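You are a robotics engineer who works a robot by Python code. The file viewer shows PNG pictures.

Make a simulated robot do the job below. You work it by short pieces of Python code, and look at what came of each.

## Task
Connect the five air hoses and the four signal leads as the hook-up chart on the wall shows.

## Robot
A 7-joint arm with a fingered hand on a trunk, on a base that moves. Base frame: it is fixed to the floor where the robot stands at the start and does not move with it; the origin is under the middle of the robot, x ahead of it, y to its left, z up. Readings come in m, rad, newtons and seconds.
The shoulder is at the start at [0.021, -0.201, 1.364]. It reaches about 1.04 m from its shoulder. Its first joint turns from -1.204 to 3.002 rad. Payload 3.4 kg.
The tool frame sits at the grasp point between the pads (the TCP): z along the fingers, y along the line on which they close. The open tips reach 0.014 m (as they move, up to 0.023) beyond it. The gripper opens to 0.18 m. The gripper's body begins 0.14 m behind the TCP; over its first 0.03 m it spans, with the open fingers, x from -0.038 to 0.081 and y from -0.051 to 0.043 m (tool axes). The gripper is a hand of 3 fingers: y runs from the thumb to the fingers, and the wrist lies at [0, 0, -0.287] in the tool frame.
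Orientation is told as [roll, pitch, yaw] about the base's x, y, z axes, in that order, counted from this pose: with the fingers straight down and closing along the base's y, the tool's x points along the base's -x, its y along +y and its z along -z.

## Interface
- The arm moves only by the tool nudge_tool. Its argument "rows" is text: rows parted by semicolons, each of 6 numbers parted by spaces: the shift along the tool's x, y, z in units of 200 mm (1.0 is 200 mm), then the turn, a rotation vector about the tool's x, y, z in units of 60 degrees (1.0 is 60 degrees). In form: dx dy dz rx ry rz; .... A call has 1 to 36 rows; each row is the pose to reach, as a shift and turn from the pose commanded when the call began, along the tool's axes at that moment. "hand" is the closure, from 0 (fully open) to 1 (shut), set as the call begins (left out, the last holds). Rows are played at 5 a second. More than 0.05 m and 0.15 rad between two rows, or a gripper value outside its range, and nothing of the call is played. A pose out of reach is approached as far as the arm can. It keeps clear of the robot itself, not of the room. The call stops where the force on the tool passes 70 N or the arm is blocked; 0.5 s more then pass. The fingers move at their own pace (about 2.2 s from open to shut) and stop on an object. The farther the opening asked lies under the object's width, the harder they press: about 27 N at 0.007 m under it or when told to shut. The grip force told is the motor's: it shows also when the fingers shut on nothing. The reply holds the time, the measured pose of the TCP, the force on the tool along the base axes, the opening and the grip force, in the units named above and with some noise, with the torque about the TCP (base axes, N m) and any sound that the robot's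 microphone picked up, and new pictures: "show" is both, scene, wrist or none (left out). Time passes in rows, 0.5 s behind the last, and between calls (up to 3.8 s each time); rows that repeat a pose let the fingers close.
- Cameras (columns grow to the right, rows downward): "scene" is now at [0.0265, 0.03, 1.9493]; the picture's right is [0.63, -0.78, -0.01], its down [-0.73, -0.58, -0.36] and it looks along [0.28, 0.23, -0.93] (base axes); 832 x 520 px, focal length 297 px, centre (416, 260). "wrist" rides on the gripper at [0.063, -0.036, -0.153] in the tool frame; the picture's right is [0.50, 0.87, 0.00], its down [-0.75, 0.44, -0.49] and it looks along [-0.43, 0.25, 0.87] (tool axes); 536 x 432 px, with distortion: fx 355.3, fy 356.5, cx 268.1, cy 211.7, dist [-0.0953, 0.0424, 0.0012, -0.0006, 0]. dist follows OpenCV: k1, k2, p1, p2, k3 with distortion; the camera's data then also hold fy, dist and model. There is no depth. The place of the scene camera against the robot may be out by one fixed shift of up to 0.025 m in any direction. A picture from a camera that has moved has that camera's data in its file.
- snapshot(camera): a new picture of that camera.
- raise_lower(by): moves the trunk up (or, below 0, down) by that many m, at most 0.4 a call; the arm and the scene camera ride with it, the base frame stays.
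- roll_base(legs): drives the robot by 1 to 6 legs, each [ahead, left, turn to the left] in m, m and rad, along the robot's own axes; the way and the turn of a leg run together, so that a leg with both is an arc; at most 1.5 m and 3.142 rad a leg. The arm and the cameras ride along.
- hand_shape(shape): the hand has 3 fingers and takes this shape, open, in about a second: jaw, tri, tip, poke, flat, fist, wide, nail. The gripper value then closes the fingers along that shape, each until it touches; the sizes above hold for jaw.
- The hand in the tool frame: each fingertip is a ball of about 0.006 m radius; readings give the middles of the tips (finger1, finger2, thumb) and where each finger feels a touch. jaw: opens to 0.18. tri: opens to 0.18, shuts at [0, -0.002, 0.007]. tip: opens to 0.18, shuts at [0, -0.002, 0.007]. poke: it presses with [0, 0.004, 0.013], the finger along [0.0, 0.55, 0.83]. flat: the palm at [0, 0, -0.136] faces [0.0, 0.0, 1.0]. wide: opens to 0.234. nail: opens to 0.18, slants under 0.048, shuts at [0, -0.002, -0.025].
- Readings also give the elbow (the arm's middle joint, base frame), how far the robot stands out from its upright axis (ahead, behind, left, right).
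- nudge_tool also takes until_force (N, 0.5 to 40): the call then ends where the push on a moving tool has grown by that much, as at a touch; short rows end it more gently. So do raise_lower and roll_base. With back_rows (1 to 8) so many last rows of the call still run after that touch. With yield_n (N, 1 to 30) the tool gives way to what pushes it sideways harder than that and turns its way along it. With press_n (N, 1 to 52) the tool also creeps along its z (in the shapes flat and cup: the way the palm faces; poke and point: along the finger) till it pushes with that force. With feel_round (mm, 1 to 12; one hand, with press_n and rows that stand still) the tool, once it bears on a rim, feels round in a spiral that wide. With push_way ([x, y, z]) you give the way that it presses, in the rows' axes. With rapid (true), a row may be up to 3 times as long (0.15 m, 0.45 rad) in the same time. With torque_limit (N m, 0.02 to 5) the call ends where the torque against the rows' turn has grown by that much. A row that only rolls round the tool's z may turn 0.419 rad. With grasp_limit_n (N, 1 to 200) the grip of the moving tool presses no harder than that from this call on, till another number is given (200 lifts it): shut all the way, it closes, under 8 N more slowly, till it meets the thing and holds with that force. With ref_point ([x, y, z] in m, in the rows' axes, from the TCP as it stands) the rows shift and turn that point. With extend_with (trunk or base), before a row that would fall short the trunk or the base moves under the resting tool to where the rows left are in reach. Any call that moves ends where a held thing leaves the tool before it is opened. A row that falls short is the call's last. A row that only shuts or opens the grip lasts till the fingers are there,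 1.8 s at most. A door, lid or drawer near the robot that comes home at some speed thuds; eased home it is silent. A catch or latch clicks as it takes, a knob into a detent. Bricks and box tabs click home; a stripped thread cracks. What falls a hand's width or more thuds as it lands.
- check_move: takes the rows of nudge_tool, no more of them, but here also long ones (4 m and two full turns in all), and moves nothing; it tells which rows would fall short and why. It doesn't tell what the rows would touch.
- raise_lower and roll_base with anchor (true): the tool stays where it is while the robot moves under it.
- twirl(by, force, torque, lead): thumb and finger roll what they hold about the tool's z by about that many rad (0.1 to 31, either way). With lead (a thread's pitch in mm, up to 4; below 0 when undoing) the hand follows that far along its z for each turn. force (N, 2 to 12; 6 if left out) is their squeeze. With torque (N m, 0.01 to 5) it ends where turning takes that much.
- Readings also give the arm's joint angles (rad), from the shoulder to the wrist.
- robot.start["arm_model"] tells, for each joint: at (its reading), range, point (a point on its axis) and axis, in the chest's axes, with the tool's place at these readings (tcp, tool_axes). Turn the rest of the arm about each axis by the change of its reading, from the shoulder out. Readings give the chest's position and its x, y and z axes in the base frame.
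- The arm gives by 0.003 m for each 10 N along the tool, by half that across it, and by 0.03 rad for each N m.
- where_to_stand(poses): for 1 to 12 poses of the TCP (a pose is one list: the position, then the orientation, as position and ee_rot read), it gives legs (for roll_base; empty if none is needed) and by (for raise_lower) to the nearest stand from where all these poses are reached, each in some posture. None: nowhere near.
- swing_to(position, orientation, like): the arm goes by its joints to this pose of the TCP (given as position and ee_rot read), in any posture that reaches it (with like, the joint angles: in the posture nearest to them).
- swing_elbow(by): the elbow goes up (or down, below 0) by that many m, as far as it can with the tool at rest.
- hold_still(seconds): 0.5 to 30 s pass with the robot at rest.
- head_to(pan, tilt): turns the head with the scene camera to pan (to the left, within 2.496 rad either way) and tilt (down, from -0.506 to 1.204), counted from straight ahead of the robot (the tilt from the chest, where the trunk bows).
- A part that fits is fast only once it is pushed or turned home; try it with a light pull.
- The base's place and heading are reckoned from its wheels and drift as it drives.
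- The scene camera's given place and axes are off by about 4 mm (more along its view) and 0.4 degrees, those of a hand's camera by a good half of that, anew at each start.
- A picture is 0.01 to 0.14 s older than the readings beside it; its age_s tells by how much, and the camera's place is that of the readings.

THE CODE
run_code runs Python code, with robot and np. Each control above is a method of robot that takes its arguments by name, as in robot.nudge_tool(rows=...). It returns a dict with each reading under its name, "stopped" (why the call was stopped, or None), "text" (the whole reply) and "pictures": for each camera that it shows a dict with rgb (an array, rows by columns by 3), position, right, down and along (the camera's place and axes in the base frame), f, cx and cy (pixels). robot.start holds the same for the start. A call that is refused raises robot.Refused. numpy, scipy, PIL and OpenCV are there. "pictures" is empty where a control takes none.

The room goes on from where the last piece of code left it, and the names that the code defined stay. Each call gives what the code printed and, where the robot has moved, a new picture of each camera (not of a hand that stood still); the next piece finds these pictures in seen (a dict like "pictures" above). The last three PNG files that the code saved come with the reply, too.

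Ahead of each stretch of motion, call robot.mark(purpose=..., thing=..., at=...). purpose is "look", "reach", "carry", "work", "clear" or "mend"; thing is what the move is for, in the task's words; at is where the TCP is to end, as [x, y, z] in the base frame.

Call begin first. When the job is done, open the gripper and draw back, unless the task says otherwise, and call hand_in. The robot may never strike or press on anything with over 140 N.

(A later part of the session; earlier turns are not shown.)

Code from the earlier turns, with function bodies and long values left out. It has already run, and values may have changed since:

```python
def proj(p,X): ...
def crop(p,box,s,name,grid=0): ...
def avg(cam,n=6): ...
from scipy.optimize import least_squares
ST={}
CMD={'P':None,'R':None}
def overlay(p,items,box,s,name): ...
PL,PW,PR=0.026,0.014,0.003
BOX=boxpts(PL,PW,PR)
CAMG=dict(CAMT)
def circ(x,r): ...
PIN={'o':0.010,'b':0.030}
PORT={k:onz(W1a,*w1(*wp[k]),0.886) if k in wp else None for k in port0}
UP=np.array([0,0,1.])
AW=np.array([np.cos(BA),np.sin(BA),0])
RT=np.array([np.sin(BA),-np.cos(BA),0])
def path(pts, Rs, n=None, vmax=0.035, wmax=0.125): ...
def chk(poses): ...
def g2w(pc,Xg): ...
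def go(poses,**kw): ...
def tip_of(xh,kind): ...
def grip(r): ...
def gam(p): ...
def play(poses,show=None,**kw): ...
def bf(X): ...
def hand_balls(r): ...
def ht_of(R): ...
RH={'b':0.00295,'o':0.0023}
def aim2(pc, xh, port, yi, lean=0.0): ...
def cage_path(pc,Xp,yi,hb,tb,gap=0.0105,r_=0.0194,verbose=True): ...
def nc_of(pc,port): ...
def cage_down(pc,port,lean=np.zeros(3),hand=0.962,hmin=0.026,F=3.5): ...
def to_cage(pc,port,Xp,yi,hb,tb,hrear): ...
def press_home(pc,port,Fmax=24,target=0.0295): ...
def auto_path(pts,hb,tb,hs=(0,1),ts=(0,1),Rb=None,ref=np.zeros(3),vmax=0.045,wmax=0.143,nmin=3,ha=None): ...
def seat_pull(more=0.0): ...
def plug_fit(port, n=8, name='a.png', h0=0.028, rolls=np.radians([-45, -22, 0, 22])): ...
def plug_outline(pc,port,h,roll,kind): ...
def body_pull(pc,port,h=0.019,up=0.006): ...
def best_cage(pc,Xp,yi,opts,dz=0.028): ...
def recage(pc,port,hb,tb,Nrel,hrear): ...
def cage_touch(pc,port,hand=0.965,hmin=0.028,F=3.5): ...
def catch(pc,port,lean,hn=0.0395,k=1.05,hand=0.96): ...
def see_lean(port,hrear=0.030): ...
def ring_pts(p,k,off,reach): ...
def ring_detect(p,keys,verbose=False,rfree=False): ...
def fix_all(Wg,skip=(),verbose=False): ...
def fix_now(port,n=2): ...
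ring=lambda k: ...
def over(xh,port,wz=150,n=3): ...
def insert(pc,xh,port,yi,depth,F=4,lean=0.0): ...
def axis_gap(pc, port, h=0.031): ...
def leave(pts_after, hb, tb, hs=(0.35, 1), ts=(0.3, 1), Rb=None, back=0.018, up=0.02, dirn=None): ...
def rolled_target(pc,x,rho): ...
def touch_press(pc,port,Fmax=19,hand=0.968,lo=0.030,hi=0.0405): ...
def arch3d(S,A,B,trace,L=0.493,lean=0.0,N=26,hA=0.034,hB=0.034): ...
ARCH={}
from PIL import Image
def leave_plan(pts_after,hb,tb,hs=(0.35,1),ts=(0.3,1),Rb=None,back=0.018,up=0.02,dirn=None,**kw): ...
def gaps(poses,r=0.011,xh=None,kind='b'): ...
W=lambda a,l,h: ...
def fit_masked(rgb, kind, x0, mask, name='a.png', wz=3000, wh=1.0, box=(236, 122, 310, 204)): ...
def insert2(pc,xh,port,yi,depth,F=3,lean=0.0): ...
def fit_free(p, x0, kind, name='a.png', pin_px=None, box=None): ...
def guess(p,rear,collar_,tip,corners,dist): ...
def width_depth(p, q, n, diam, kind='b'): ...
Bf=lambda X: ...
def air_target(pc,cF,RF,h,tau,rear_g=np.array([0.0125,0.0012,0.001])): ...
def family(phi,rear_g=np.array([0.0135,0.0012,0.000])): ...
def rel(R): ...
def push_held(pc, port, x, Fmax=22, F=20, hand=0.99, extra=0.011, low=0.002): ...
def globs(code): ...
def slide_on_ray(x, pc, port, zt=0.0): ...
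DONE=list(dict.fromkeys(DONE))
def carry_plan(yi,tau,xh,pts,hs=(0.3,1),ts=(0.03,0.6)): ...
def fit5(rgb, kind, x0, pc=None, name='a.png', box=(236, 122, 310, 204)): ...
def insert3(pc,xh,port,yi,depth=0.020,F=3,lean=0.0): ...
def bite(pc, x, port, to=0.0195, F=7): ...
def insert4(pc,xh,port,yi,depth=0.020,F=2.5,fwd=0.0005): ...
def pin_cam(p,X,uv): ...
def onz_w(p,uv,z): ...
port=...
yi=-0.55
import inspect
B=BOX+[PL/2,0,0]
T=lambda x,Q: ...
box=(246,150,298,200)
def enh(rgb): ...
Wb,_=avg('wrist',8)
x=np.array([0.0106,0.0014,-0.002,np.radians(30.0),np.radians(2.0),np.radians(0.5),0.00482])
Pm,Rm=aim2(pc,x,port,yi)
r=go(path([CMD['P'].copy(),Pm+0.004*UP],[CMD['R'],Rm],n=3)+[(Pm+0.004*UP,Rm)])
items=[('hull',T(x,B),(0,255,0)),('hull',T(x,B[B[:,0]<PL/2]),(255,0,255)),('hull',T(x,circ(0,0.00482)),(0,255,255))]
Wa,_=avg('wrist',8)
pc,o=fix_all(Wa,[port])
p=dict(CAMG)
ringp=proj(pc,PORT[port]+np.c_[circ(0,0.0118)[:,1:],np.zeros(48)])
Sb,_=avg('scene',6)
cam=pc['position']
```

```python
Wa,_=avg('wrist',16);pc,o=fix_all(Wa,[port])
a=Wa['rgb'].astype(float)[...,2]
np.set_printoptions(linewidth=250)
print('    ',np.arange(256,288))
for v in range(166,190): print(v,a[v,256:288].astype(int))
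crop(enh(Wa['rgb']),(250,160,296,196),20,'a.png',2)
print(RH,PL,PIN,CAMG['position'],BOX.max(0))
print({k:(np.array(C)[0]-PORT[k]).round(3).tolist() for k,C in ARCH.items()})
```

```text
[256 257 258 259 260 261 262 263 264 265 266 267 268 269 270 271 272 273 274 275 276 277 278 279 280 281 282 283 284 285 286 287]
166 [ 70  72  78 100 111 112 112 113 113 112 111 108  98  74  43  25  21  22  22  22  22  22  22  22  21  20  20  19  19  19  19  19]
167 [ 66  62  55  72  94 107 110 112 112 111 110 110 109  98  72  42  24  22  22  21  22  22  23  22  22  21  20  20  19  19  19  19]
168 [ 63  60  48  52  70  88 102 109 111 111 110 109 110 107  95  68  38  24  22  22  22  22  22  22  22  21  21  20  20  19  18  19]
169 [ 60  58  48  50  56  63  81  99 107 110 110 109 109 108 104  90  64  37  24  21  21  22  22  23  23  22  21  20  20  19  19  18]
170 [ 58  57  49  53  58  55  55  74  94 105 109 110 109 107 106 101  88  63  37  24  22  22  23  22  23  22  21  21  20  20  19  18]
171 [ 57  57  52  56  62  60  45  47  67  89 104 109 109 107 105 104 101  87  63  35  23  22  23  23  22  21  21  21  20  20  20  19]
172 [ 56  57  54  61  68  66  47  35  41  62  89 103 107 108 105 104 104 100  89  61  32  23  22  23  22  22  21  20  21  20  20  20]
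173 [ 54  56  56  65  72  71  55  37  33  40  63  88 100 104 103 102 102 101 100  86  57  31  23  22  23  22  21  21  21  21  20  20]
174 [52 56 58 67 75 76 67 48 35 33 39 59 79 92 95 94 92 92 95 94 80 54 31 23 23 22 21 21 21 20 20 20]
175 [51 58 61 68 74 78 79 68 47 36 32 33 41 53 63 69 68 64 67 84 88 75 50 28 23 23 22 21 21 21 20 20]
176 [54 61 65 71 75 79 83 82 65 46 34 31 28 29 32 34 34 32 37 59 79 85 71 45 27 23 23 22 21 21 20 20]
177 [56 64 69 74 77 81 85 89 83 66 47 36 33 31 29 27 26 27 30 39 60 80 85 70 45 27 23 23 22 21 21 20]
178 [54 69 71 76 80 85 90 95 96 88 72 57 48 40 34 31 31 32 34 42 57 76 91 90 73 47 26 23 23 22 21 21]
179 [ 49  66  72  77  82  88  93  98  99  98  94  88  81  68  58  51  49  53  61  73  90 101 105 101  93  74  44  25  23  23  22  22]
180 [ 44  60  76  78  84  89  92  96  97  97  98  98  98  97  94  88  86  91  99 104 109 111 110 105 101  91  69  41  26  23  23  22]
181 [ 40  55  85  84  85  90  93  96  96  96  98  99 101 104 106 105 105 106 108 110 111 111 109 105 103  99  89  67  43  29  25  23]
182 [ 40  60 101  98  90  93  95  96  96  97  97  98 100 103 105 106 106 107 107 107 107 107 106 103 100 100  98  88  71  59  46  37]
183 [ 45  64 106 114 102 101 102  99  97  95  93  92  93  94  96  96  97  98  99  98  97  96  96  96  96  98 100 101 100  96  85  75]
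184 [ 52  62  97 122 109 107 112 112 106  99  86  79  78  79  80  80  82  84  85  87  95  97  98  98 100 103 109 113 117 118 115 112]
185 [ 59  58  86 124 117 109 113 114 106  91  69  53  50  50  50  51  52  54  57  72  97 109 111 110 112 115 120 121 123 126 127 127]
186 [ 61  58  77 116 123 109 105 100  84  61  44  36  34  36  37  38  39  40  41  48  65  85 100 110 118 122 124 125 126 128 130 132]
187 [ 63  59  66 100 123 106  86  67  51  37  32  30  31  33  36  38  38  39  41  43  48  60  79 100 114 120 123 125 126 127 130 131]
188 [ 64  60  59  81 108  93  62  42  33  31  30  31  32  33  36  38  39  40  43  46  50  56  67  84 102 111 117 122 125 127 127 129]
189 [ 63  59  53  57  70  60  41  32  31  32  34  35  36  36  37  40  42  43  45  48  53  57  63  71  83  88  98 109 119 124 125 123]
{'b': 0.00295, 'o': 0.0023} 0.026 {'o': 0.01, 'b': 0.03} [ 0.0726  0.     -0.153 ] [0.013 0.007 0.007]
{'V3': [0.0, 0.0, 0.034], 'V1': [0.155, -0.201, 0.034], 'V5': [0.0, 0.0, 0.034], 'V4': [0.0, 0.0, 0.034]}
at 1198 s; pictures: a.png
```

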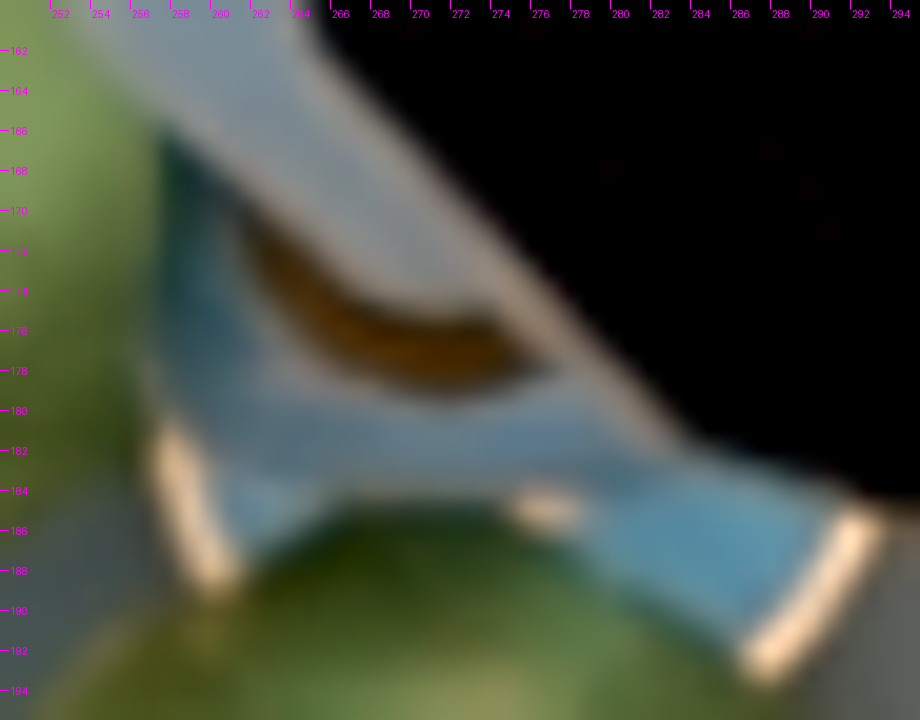

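```python
def rear_from_px(u_,v_,z=-0.002):
    s=least_squares(lambda y:proj(CAMG,np.array([y[0],y[1],z]))[0]-[u_,v_],[0.01,0.001],x_scale=1e-3).x
    return np.r_[s,z]
x=np.r_[rear_from_px(271.7,168.95,-0.0025),np.radians([24.3,2.0,0.5]),0.00482];print(x)
print(T(x,circ(-0.008,RH['b'])).mean(0),T(x,circ(-0.008,RH['b'])).max(0),T(x,circ(0,0.00482)).max(0))
err=g2w(pc,tip_of(x,'b'))-PORT[port];print('err',err,'rear',g2w(pc,x[:3])-PORT[port])
ax=g2w(pc,tip_of(x,'b'))-g2w(pc,x[:3]);ax/=np.linalg.norm(ax);print(ax)
R_=CMD['R'];Pm=CMD['P']-err   # tip at the mouth's level
poses=[(Pm+0.003*UP,R_),(Pm+0.001*UP,R_),(Pm-0.002*UP,R_),(Pm-0.005*UP,R_),(Pm-0.008*UP,R_),(Pm-0.011*UP-0.0005*ax*[1,1,0]/np.hypot(*ax[:2])*-1,R_)]
r=play(poses,until_force=2.5)
if r['stopped']: CMD['P'],CMD['R']=np.r_[Pm[:2],ST['P'][2]],R_
grip(r);print('depth',round((Pm-ST['P'])[2],4),'lat',(ST['P']-Pm)[:2])
Wa,_=avg('wrist',4);pc,o=fix_all(Wa,[port]);print(list(o),'tip(old est)',g2w(pc,tip_of(x,'b'))-PORT[port])
items=[('hull',T(x,B),(0,255,0)),('hull',T(x,circ(0,0.00482)),(0,255,255))]
ringp=proj(pc,PORT[port]+np.c_[circ(0,0.0118)[:,1:],np.zeros(48)])
p=dict(CAMG);p['rgb']=enh(Wa['rgb']);overlay(p,items+[('hull',ringp,(255,0,0))],(240,140,304,204),12,'a.png')
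```

```text
[ 0.01    0.0017 -0.0025  0.4241  0.0349  0.0087  0.0048]
[271.2447 168.3984] [278.0426 175.2392] [282.267  179.5666]
err [ 0.0042 -0.0014  0.004 ] rear [-0.0004  0.0014  0.0598]
[ 0.0829 -0.0504 -0.9953]
grip [-0.7, -1.0, 0.5] 0.0164 8.4 tips [[6.3, 11.4, 6.4], [-4.6, 0.4, 4.3], [5.7, -11.3, 6.6]] touch [[5.8, 8.2, 6.1], [0.5, -0.1, 6.3], [6.4, -5.4, 5.9]] None None
depth 0.0116 lat [0.0008 0.0004]
['V1', 'SHUT', 'HELD'] tip(old est) [-0.0002  0.0003 -0.0109]
at 1200 s; pictures: scene, wrist, a.png
```

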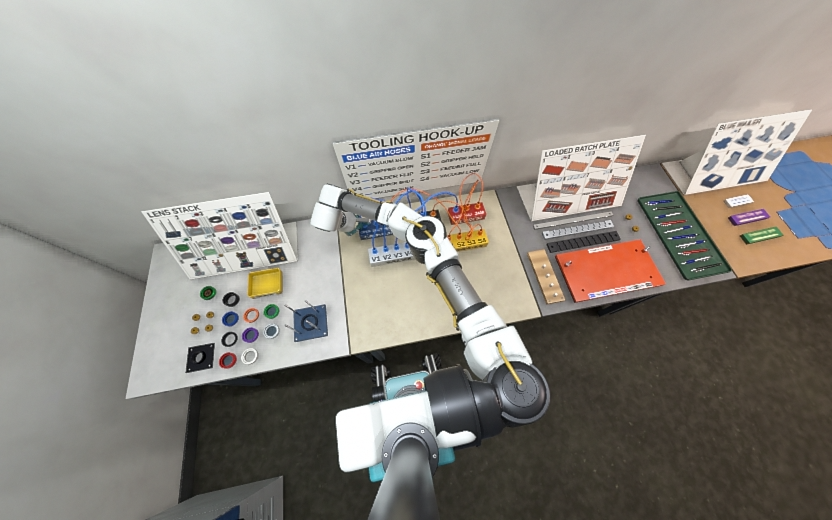

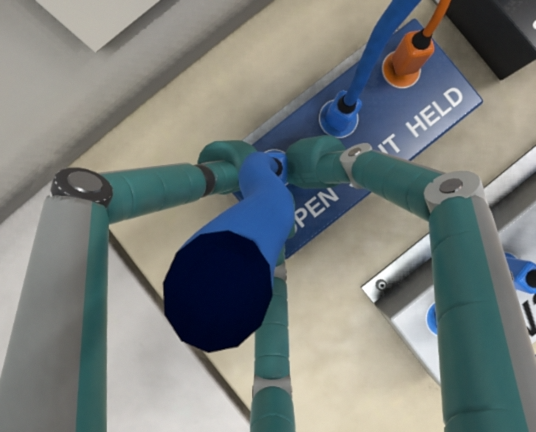

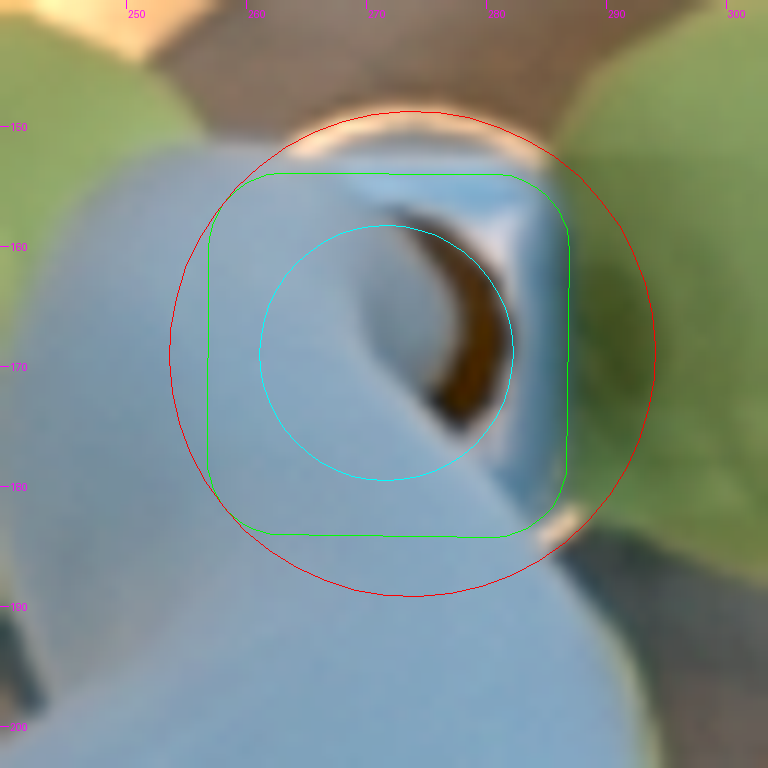

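```python
rear=g2w(pc,rear_from_px(271.7,167.5,-0.0023))-PORT[port];print('rear',rear)
gp=g2w(pc,np.array([0.0058,0.0014,0.006]))-PORT[port];print('grip point',gp)
P1=CMD['P'].copy();R_=CMD['R'];z0=ST['P'][2];sh=-np.r_[gp[:2],0]*0.9
robot.mark(purpose='work',thing='push the V2 hose plug into GRIPPER OPEN',at=(P1+sh-0.0105*UP).tolist())
poses=[(P1+sh*s-h*UP,R_) for s,h in ((0.55,0.001),(1,0.003),(1,0.0055),(1,0.008),(1,0.0105))]
r=play(poses,until_force=7)
if r['stopped']: CMD['P'],CMD['R']=np.r_[(P1+sh)[:2],ST['P'][2]],R_
grip(r);print('went',z0-ST['P'][2])
Wa,_=avg('wrist',4);pc,o=fix_all(Wa,[port]);print(list(o),'grip point',g2w(pc,np.array([0.0058,0.0014,0.006]))-PORT[port])
ringp=proj(pc,PORT[port]+np.c_[circ(0,0.0118)[:,1:],np.zeros(48)])
p=dict(CAMG);p['rgb']=enh(Wa['rgb']);overlay(p,items+[('hull',ringp,(255,0,0))],(240,140,304,204),12,'a.png')
```

```text
rear [-0.0044  0.0028  0.045 ]
grip point [-0.004   0.0033  0.0354]
grip [-0.9, 1.1, 4.8] 0.0159 12.2 tips [[6.7, 10.7, 5.9], [-3.6, 1.2, 2.8], [5.7, -11.3, 6.6]] touch [[6.8, 7.2, 5.6], [-1.2, -0.7, 6.6], [6.4, -6.7, 6.1]] None None
went 0.010099999999999998
['SHUT', 'HELD'] grip point [-0.0006 -0.0002  0.0246]
at 1201 s; pictures: scene, wrist, a.png
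```

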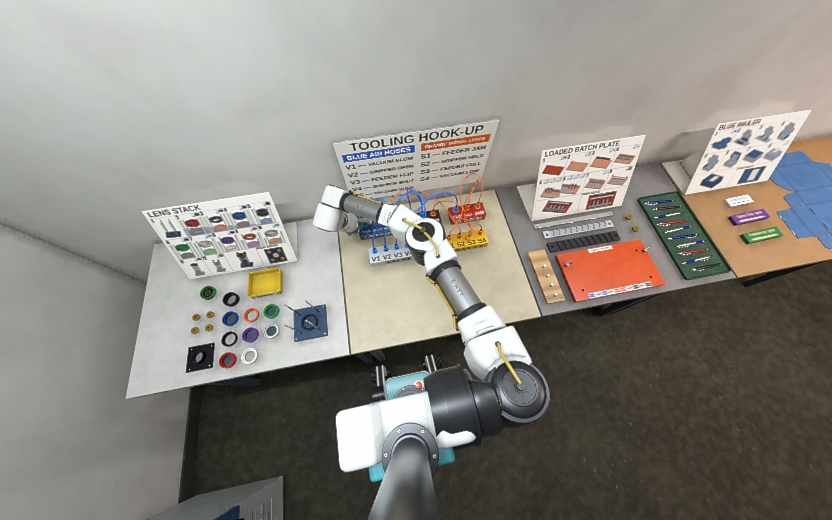

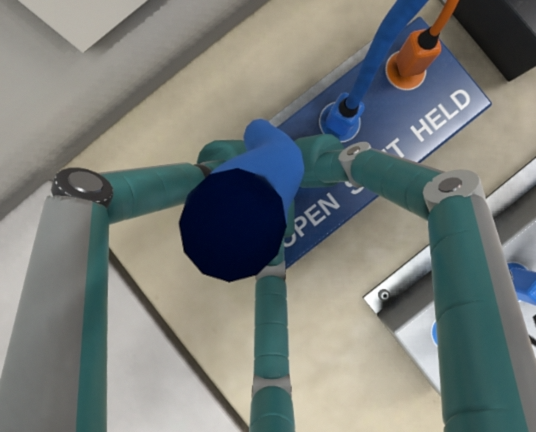

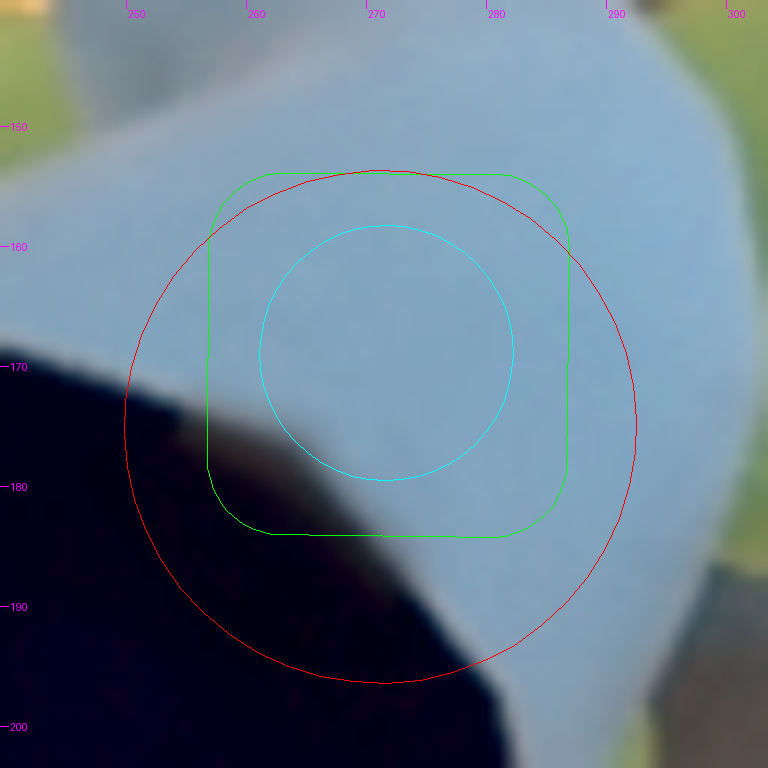

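```python
Xp=PORT[port]+[0,0,0.042]
hb,tb=best_cage(pc,Xp,yi,[(-0.55,8),(-0.55,14),(-0.45,12)])
ps=cage_path(pc,Xp,yi,hb,tb);gaps(ps,r=0.0194)
pc,lean=to_cage(pc,port,Xp,yi,hb,tb,0.040)
```

```text
cage -0.55 8
4 every row is in reach [0.0011, 0.0017, 0.0049, 0.0085] (0.0115, 'f2 thimble / block')
(-4,296,34) h-0.55 t25 | V3 f1 mid 104 | V1 f1 prox 55 | V5 f1 mid 146 | V4 f1 thimble 17 | 12 f2 thimble / block
(-3,295,44) h-0.55 t18 | V3 f1 mid 107 | V1 f1 prox 61 | V5 f1 mid 137 | V4 f1 thimble 14 | 17 f1 thimble / SHUT collar
(0,293,54) h-0.55 t11 | V3 f1 mid 111 | V1 f1 prox 69 | V5 f1 mid 127 | V4 f1 thimble 9 | 19 f1 thimble / SHUT collar
(1,291,60) h-0.55 t7 | V3 f1 mid 114 | V1 f1 prox 74 | V5 f1 mid 121 | V4 f1 thimble 6 | 22 f1 thimble / SHUT collar
4 every row is in reach [0.0011, 0.0017, 0.0049, 0.0085] (0.0115, 'f2 thimble / block')
grip [0.6, 0.1, 0.6] 0.0238 0.1 tips [[9.4, 15.6, 7.6], [-17.8, -0.7, 7.3], [8.6, -15.0, 6.9]] touch [] None None
['V1', 'V3', 'OPEN', 'SHUT'] lean [-0.0002  0.0004  0.    ] NC [-0.0003  0.0006  0.0514]
at 1205 s; pictures: scene, wrist, a.png
```

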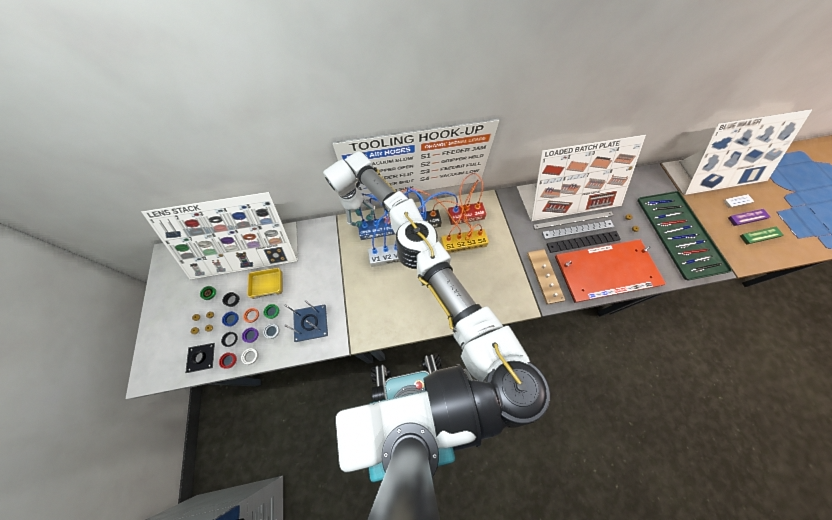

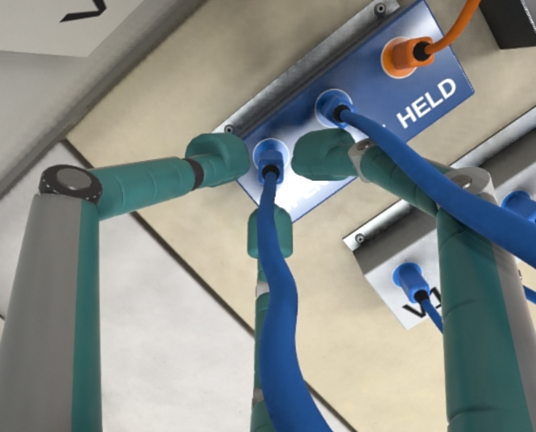

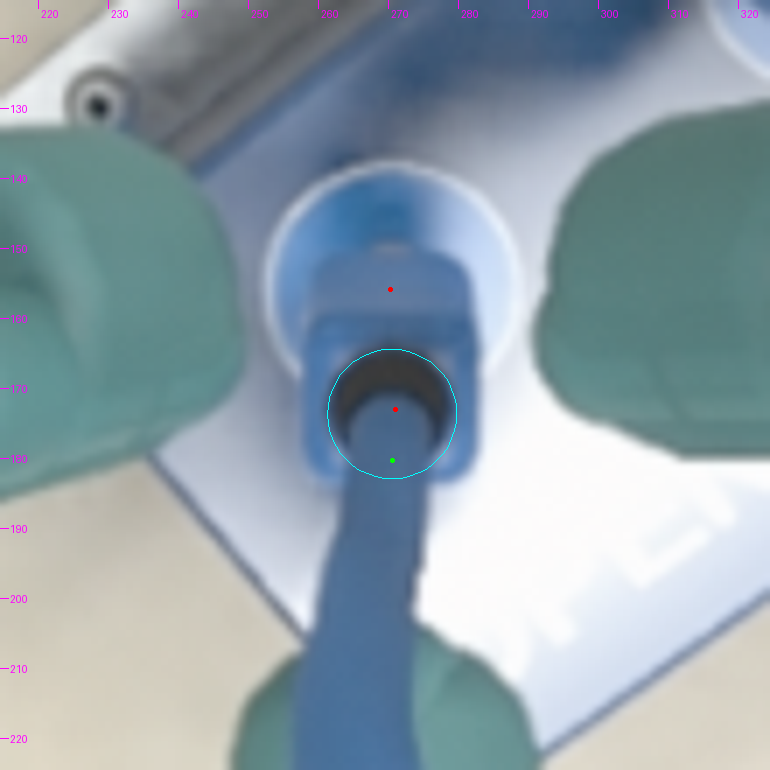

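```python
pc=cage_down(pc,port,lean*0.5)
```

```text
grip [0.1, 0.4, -0.1] 0.0086 6.9 tips [[4.0, 7.1, 6.0], [-8.2, 0.4, 6.7], [3.6, -6.6, 5.9]] touch [] None None
grip [0.2, 0.7, 0.9] 0.0078 4.8 tips [[4.0, 7.1, 6.0], [-8.2, 0.4, 6.7], [3.6, -6.6, 5.9]] touch [] stopped in row 3: the force on the tool changed by as much as was asked; the commanded pose now lies on the row's line, as far along as the tool got None
['V1', 'V3', 'OPEN', 'SHUT'] NC [-0.0001  0.0003  0.0507]
at 1208 s; pictures: scene, wrist, a.png
```

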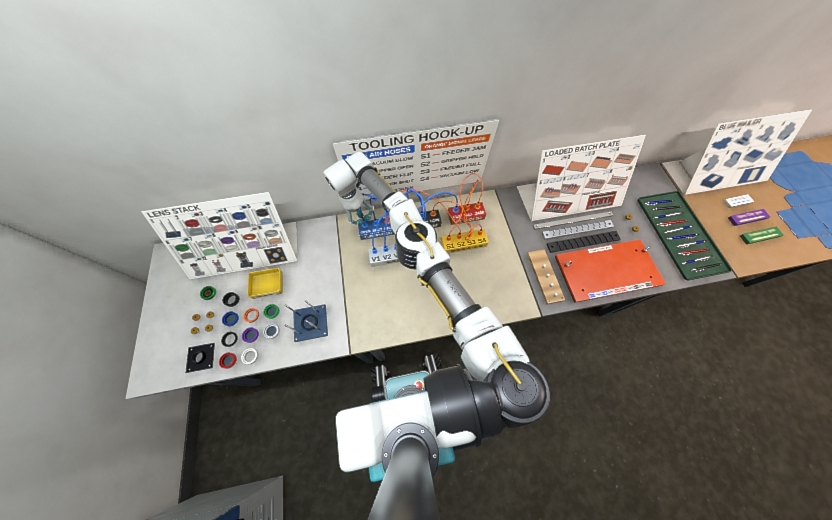

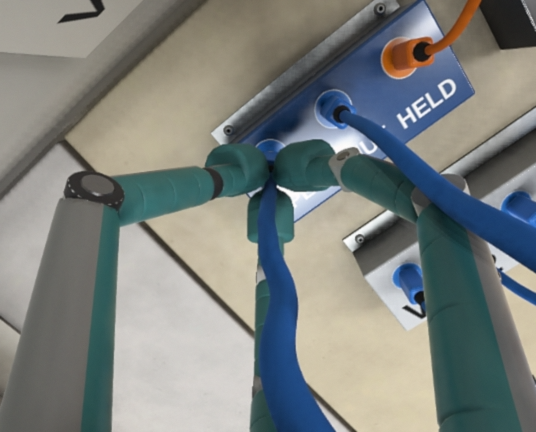

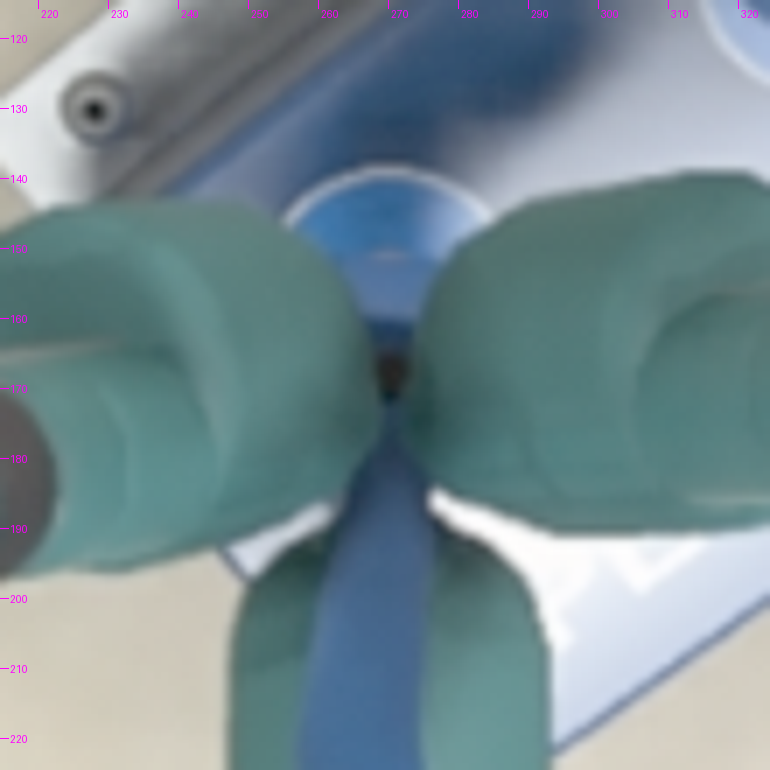

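```python
r=press_home(pc,port)
```

```text
0.009 NC [-1.   0.  44.5] [1.0, -0.1, 9.5] None None
0.018 NC [-1.5 -1.7 37.6] [-0.6, -0.1, 7.1] snap None
grip [-0.6, -0.1, 7.1] 0.0078 4.1 tips [[4.0, 7.1, 6.0], [-8.2, 0.4, 6.7], [4.2, -6.8, 6.7]] touch [] None snap
['V1', 'OPEN', 'SHUT', 'HELD'] NC [-0.0011  0.0001  0.0385]
at 1210 s; pictures: scene, wrist, b.png
```

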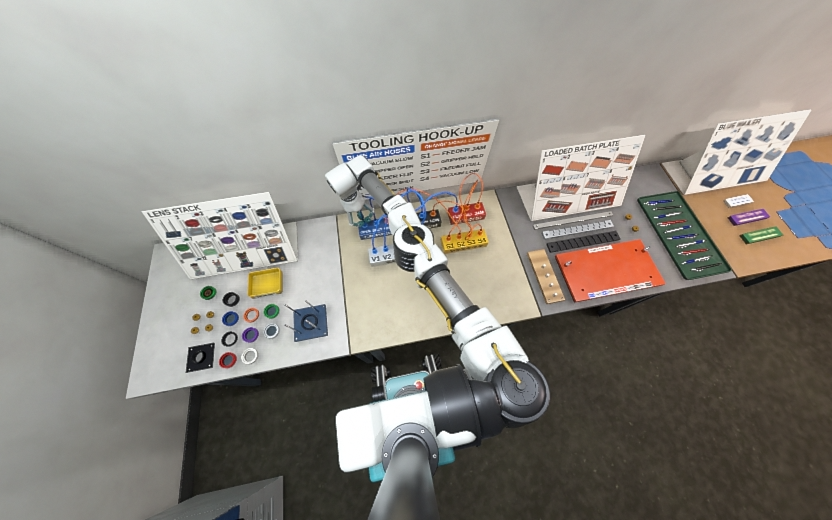

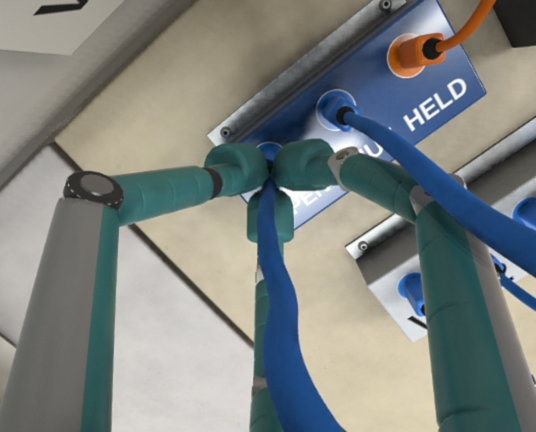

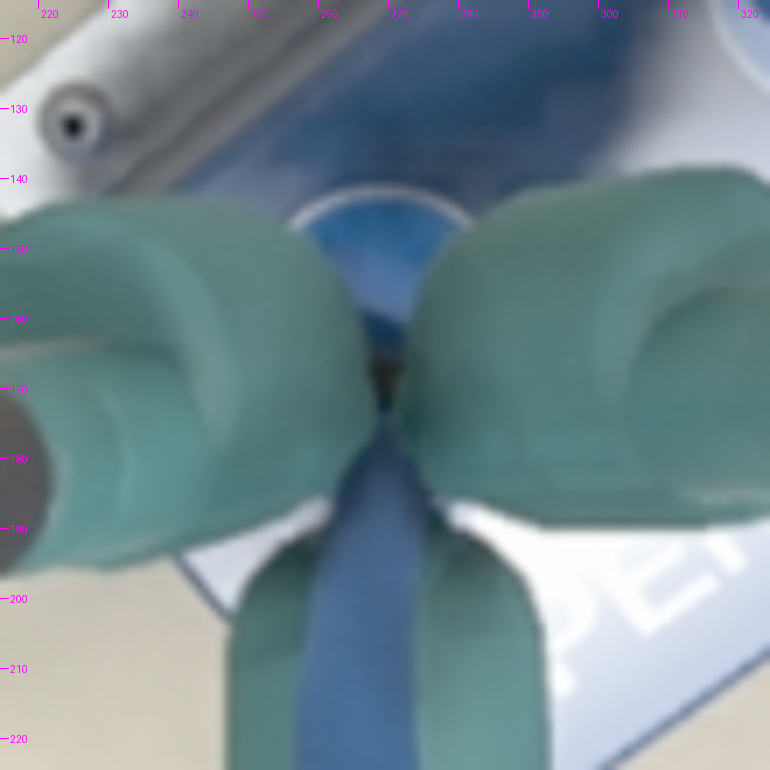

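```python
R_=CMD['R'];P1=np.r_[CMD['P'][:2],ST['P'][2]+0.0005]
robot.mark(purpose='work',thing='light pull on the plug in GRIPPER OPEN',at=(P1+0.005*UP).tolist())
r=play([(P1,R_),(P1+0.0025*UP,R_),(P1+0.005*UP,R_),(P1+0.005*UP,R_),(P1+0.005*UP,R_)],until_force=12);grip(r)
pc,o=fix_now(port,3);print(list(o),'NC',nc_of(pc,port));crop(gam(pc),(215,115,325,225),7,'b.png',10)
print(W(0,291,0),W(-18,330,90),W(-45,360,130),W(-120,370,210),W(-300,100,200))
```

```text
grip [-0.9, 0.0, -1.8] 0.005 0.9 tips [[4.4, 6.8, 7.4], [-9.9, 0.4, 7.1], [4.4, -7.7, 7.3]] touch [] None None
['V1', 'OPEN', 'SHUT', 'HELD'] NC [-0.0004 -0.0001  0.0437]
[0.809  0.4566 0.8917] [0.7865 0.4932 0.9817] [0.7562 0.5198 1.0217] [0.6805 0.5209 1.1017] [0.5337 0.2315 1.0917]
at 1212 s; pictures: scene, wrist, b.png
```

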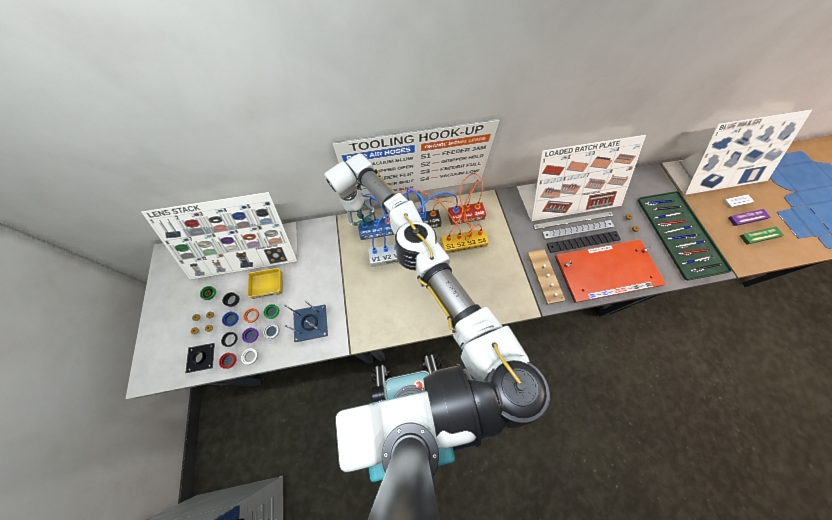

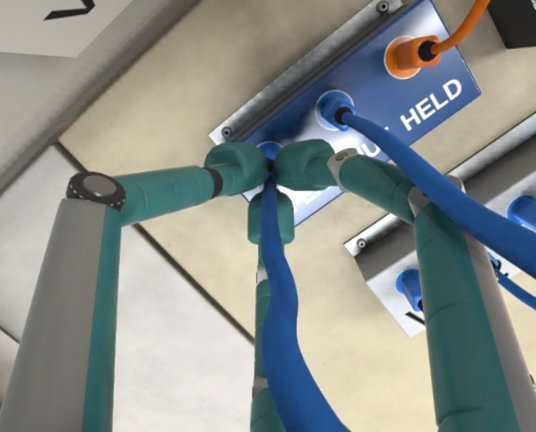

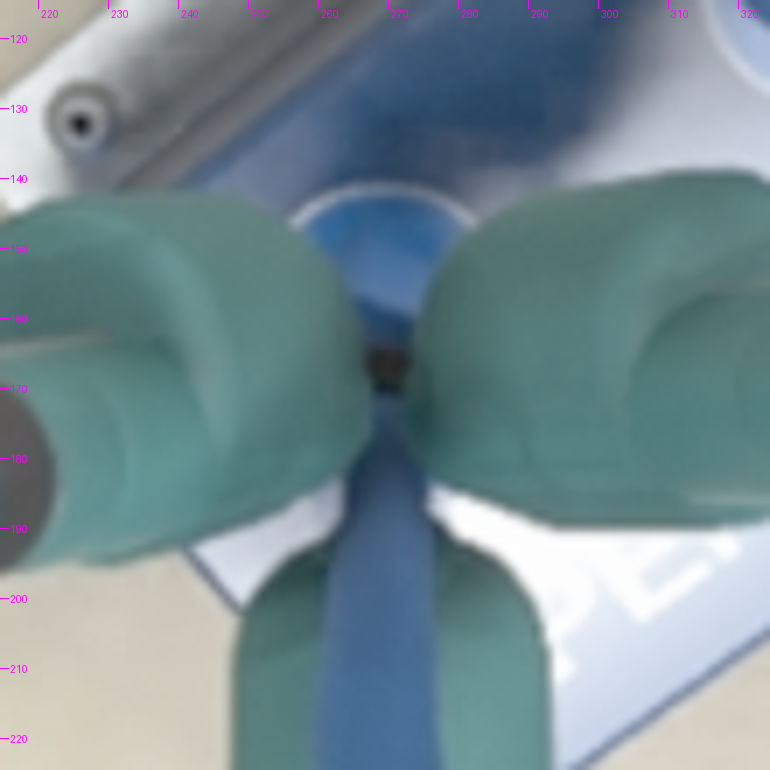

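```python
DONE.append('OPEN')
poses=leave_plan([W(-18,330,90),W(-45,360,130)],hb,np.radians(20),hs=(0,1),ts=(0.05,0.9),back=0.010,up=0.020,dirn=2.3)
print(chk(poses));gaps(poses,r=0.0194)
robot.mark(purpose='clear',thing='plug of the V2 hose in GRIPPER OPEN',at=poses[-1][0].tolist())
r=play(poses[:1],hand=0.86,grasp_limit_n=9);grip(r)
pcS,o=fix_now(port,4);print(list(o),'NC',nc_of(pcS,port))
Bv=lambda k,h:PORT[k]+h*UP
overlay(gam(pcS),[('hull',proj(pcS,Bv('OPEN',0.026)+np.c_[circ(0,0.00482)[:,1:],np.zeros(48)]),(0,255,255)),('hull',proj(pcS,Bv('SHUT',0.026)+np.c_[circ(0,0.00482)[:,1:],np.zeros(48)]),(0,255,255))],(235,80,375,200),7,'a.png')
r=go(poses[1:],until_force=4);grip(r)
```

```text
every row is in reach
(1,291,53) h-0.55 t7 | V3 f1 mid 113 | V1 palm 74 | V5 f1 mid 121 | V4 f1 thimble 6 | 8 f2 nose / OPEN collar
(-4,299,73) h-0.55 t10 | V3 f1 mid 116 | V1 f1 prox 67 | V5 f1 mid 131 | V4 f1 prox 15 | 26 f1 nose / OPEN collar
(-17,328,89) h-0.55 t14 | V3 f1 mid 135 | V1 f1 mid 64 | V5 f1 mid 166 | V4 f1 mid 41 | 47 f1 nose / OPEN collar
(-34,350,112) h-0.55 t18 | V3 f1 mid 157 | V1 f1 mid 73 | V5 f1 mid 192 | V4 f1 mid 71 | 80 f1 nose / OPEN collar
(-45,359,130) h-0.55 t19 | V3 f1 mid 170 | V1 f1 mid 83 | V5 f1 mid 204 | V4 f1 mid 86 | 97 th mid / wall
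grip [-0.1, -1.2, 0.4] 0.0252 0.0 tips [[8.7, 17.0, 6.3], [-18.5, 0.3, 6.3], [9.2, -16.3, 7.6]] touch [] None None
['V1', 'V3', 'OPEN', 'SHUT'] NC [-0.0004 -0.0013  0.046 ]
grip [0.4, 0.5, 0.4] 0.0253 0.1 tips [[9.5, 16.9, 7.3], [-18.5, 0.3, 6.3], [9.2, -16.3, 7.6]] touch [] None None
at 1219 s; pictures: scene, wrist, a.png
```

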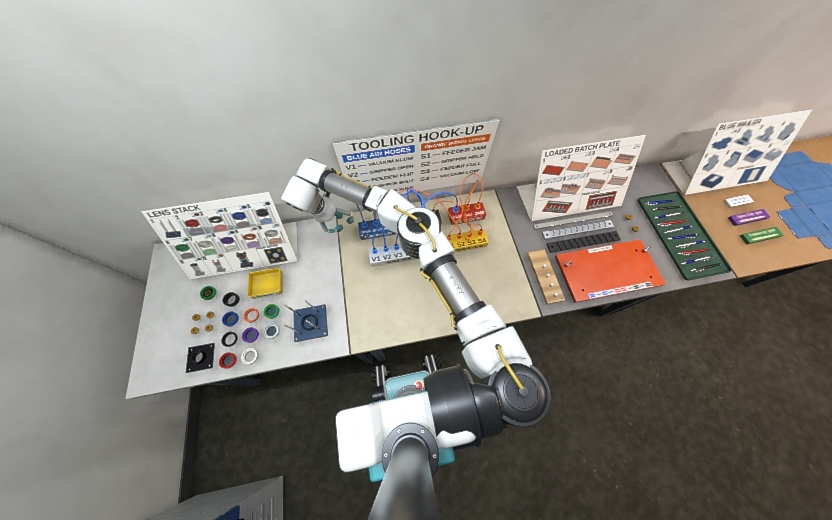

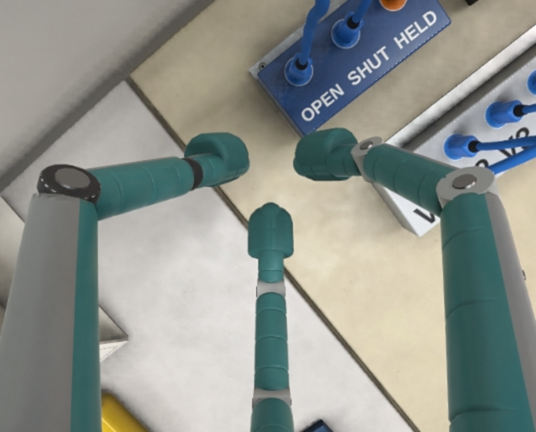

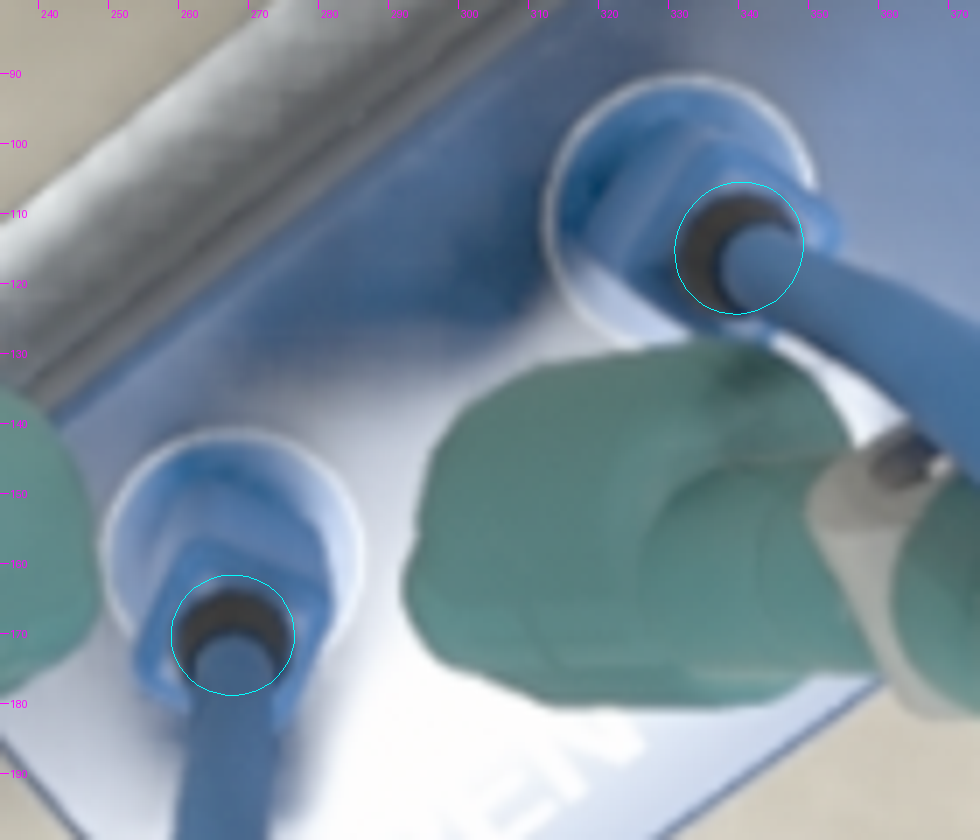

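```python
Wa,_=avg('wrist',6);pc,o=fix_all(Wa);print(list(o))
it=[]
for k in ('OPEN','SHUT','HELD','V1','V2'):
    it+=[('hull',proj(pc,Bv(k,0.026)+np.c_[circ(0,0.00482)[:,1:],np.zeros(48)]),(0,255,255)),('hull',proj(pc,Bv(k,0)+np.c_[circ(0,0.0118)[:,1:],np.zeros(48)]),(255,0,0))]
overlay(gam(pc),it,(265,0,415,100),7,'a.png')
print({k:(bf(X)*1000).round(0).tolist() for k,X in PORT.items()})
print(ST.keys(),ST['P'],ht_of(ST['R']))
rr=robot.check_move(rows='0 0 0 0 0 0');print(rr['text'] if isinstance(rr,dict) else rr)
print(r['text'])
```

```text
['V2', 'V3', 'OPEN', 'SHUT']
{'V1': [-130.0, 266.0, 892.0], 'V2': [-130.0, 222.0, 892.0], 'V3': [-130.0, 178.0, 892.0], 'V4': [-130.0, 134.0, 892.0], 'V5': [-130.0, 90.0, 892.0], 'S1': [-130.0, -36.0, 892.0], 'S2': [-130.0, -80.0, 892.0], 'S3': [-130.0, -124.0, 892.0], 'S4': [-130.0, -168.0, 892.0], 'OPEN': [0.0, 291.0, 892.0], 'SHUT': [0.0, 243.0, 892.0], 'HELD': [0.0, 195.0, 892.0], 'SUCK': [0.0, 96.0, 892.0], 'BLOW': [0.0, 48.0, 892.0], 'LOW': [0.0, 0.0, 892.0], 'FLIP': [-0.0, -99.0, 892.0], 'FULL': [-0.0, -147.0, 892.0], 'JAM': [-0.0, -195.0, 892.0]}
dict_keys(['r', 'P', 'R', 'q', 'chest']) [0.7544 0.5188 1.0214] (-0.5512441347795827, 0.34404462593305457)
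every row is in reach
fingertips at the last pose, as now bent (base frame): [[0.756, 0.5, 1.019], [0.743, 0.528, 1.01], [0.773, 0.528, 1.019]]
time: 1219.0
position: [0.7544, 0.5188, 1.0214]
ee_rot: [-0.178, 0.296, 2.04]
force: [0.4, 0.5, 0.4]
torque: [-0.04, 0.02, 0.0]
width: 0.0253
gripper_force: 0.1
shape: jaw
fingertips: [[0.0167, 0.0099, 0.0073], [-0.0159, 0.0095, 0.0063], [-0.0002, -0.0187, 0.0076]]
joint angles: [1.532, -0.169, -1.639, 0.695, -1.897, 1.494, 0.522]
elbow: [0.4996, 0.2577, 1.3405]
joints allow a turn about the tool's z of: [2.443, -3.491]
trunk travel left (down, up): [-0.465, 0.077]
robot x, y, heading: [0.0962, 0.3128, 0.127]
stands out: [0.731, 0.285, 0.258, 0.27]
chest position: [0.1014, 0.3134, 1.359]
chest axes: [[0.992, 0.1264, -0.0068], [-0.1264, 0.992, 0.001], [0.0069, -0.0001, 1.0]]
head pan, tilt: [-0.199, 1.15]
at 1219 s; pictures: scene, wrist, a.png
```

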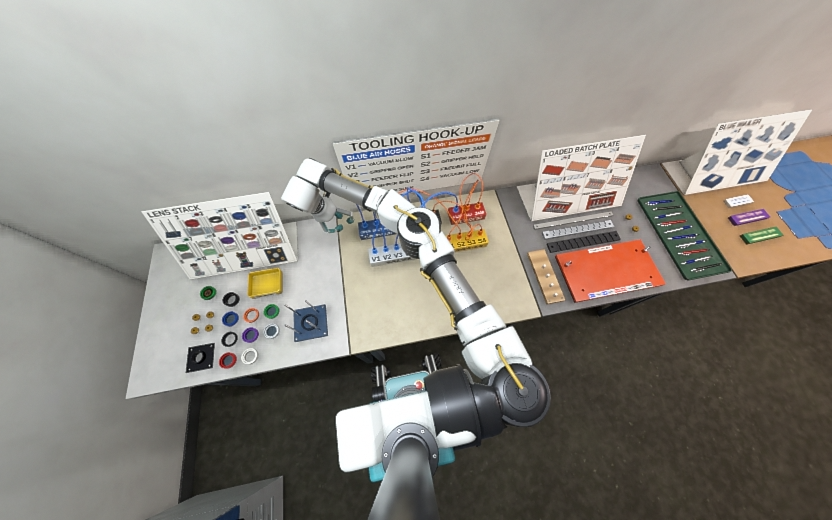

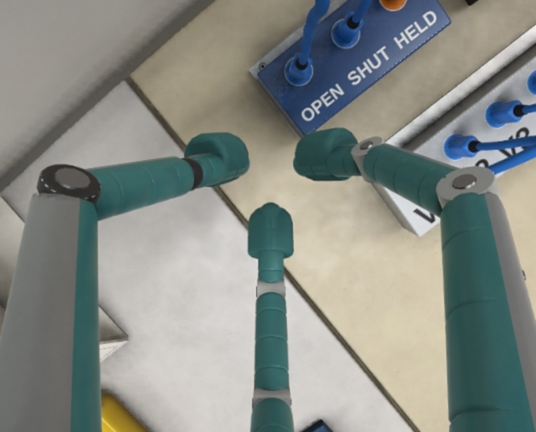

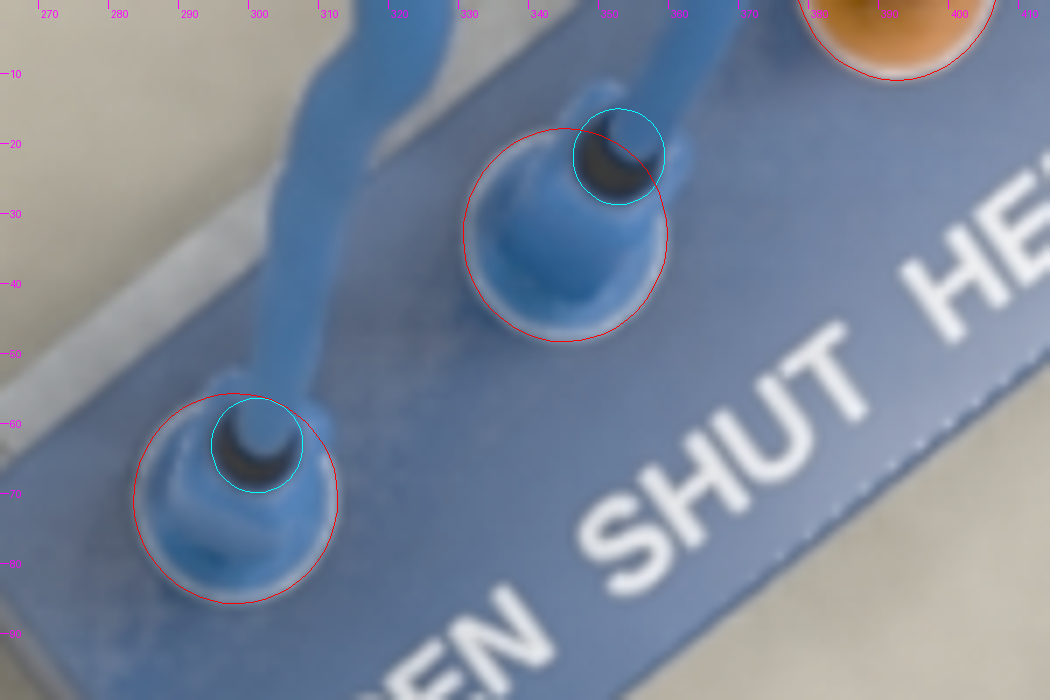

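```python
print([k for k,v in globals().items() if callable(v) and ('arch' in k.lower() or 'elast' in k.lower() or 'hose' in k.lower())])
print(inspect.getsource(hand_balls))
print(AW,RT)
for k,C in ARCH.items():
    C=np.array(C);q=np.array([bf(c) for c in C])*1000-[0,0,891.7];print(k,q.min(0).round(),q.max(0).round())
```

```text
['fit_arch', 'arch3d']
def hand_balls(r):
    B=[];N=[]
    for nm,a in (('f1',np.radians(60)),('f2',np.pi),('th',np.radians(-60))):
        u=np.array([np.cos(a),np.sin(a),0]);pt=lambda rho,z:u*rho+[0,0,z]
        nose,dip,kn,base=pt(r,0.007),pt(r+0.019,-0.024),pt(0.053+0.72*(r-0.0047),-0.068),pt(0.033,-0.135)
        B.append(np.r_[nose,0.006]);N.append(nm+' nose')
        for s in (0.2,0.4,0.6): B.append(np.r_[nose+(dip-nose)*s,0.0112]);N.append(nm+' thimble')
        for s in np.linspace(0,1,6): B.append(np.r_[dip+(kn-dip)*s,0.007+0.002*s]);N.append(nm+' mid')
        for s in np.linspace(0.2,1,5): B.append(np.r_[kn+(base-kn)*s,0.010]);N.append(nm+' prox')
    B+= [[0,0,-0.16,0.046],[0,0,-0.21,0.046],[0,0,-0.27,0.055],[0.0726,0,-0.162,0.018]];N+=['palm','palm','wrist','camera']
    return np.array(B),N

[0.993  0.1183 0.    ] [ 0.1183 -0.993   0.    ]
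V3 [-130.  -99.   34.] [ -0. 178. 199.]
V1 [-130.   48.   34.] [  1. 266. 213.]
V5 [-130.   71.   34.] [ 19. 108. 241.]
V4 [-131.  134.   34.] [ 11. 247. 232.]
at 1219 s; pictures: none, as the robot has not moved
```

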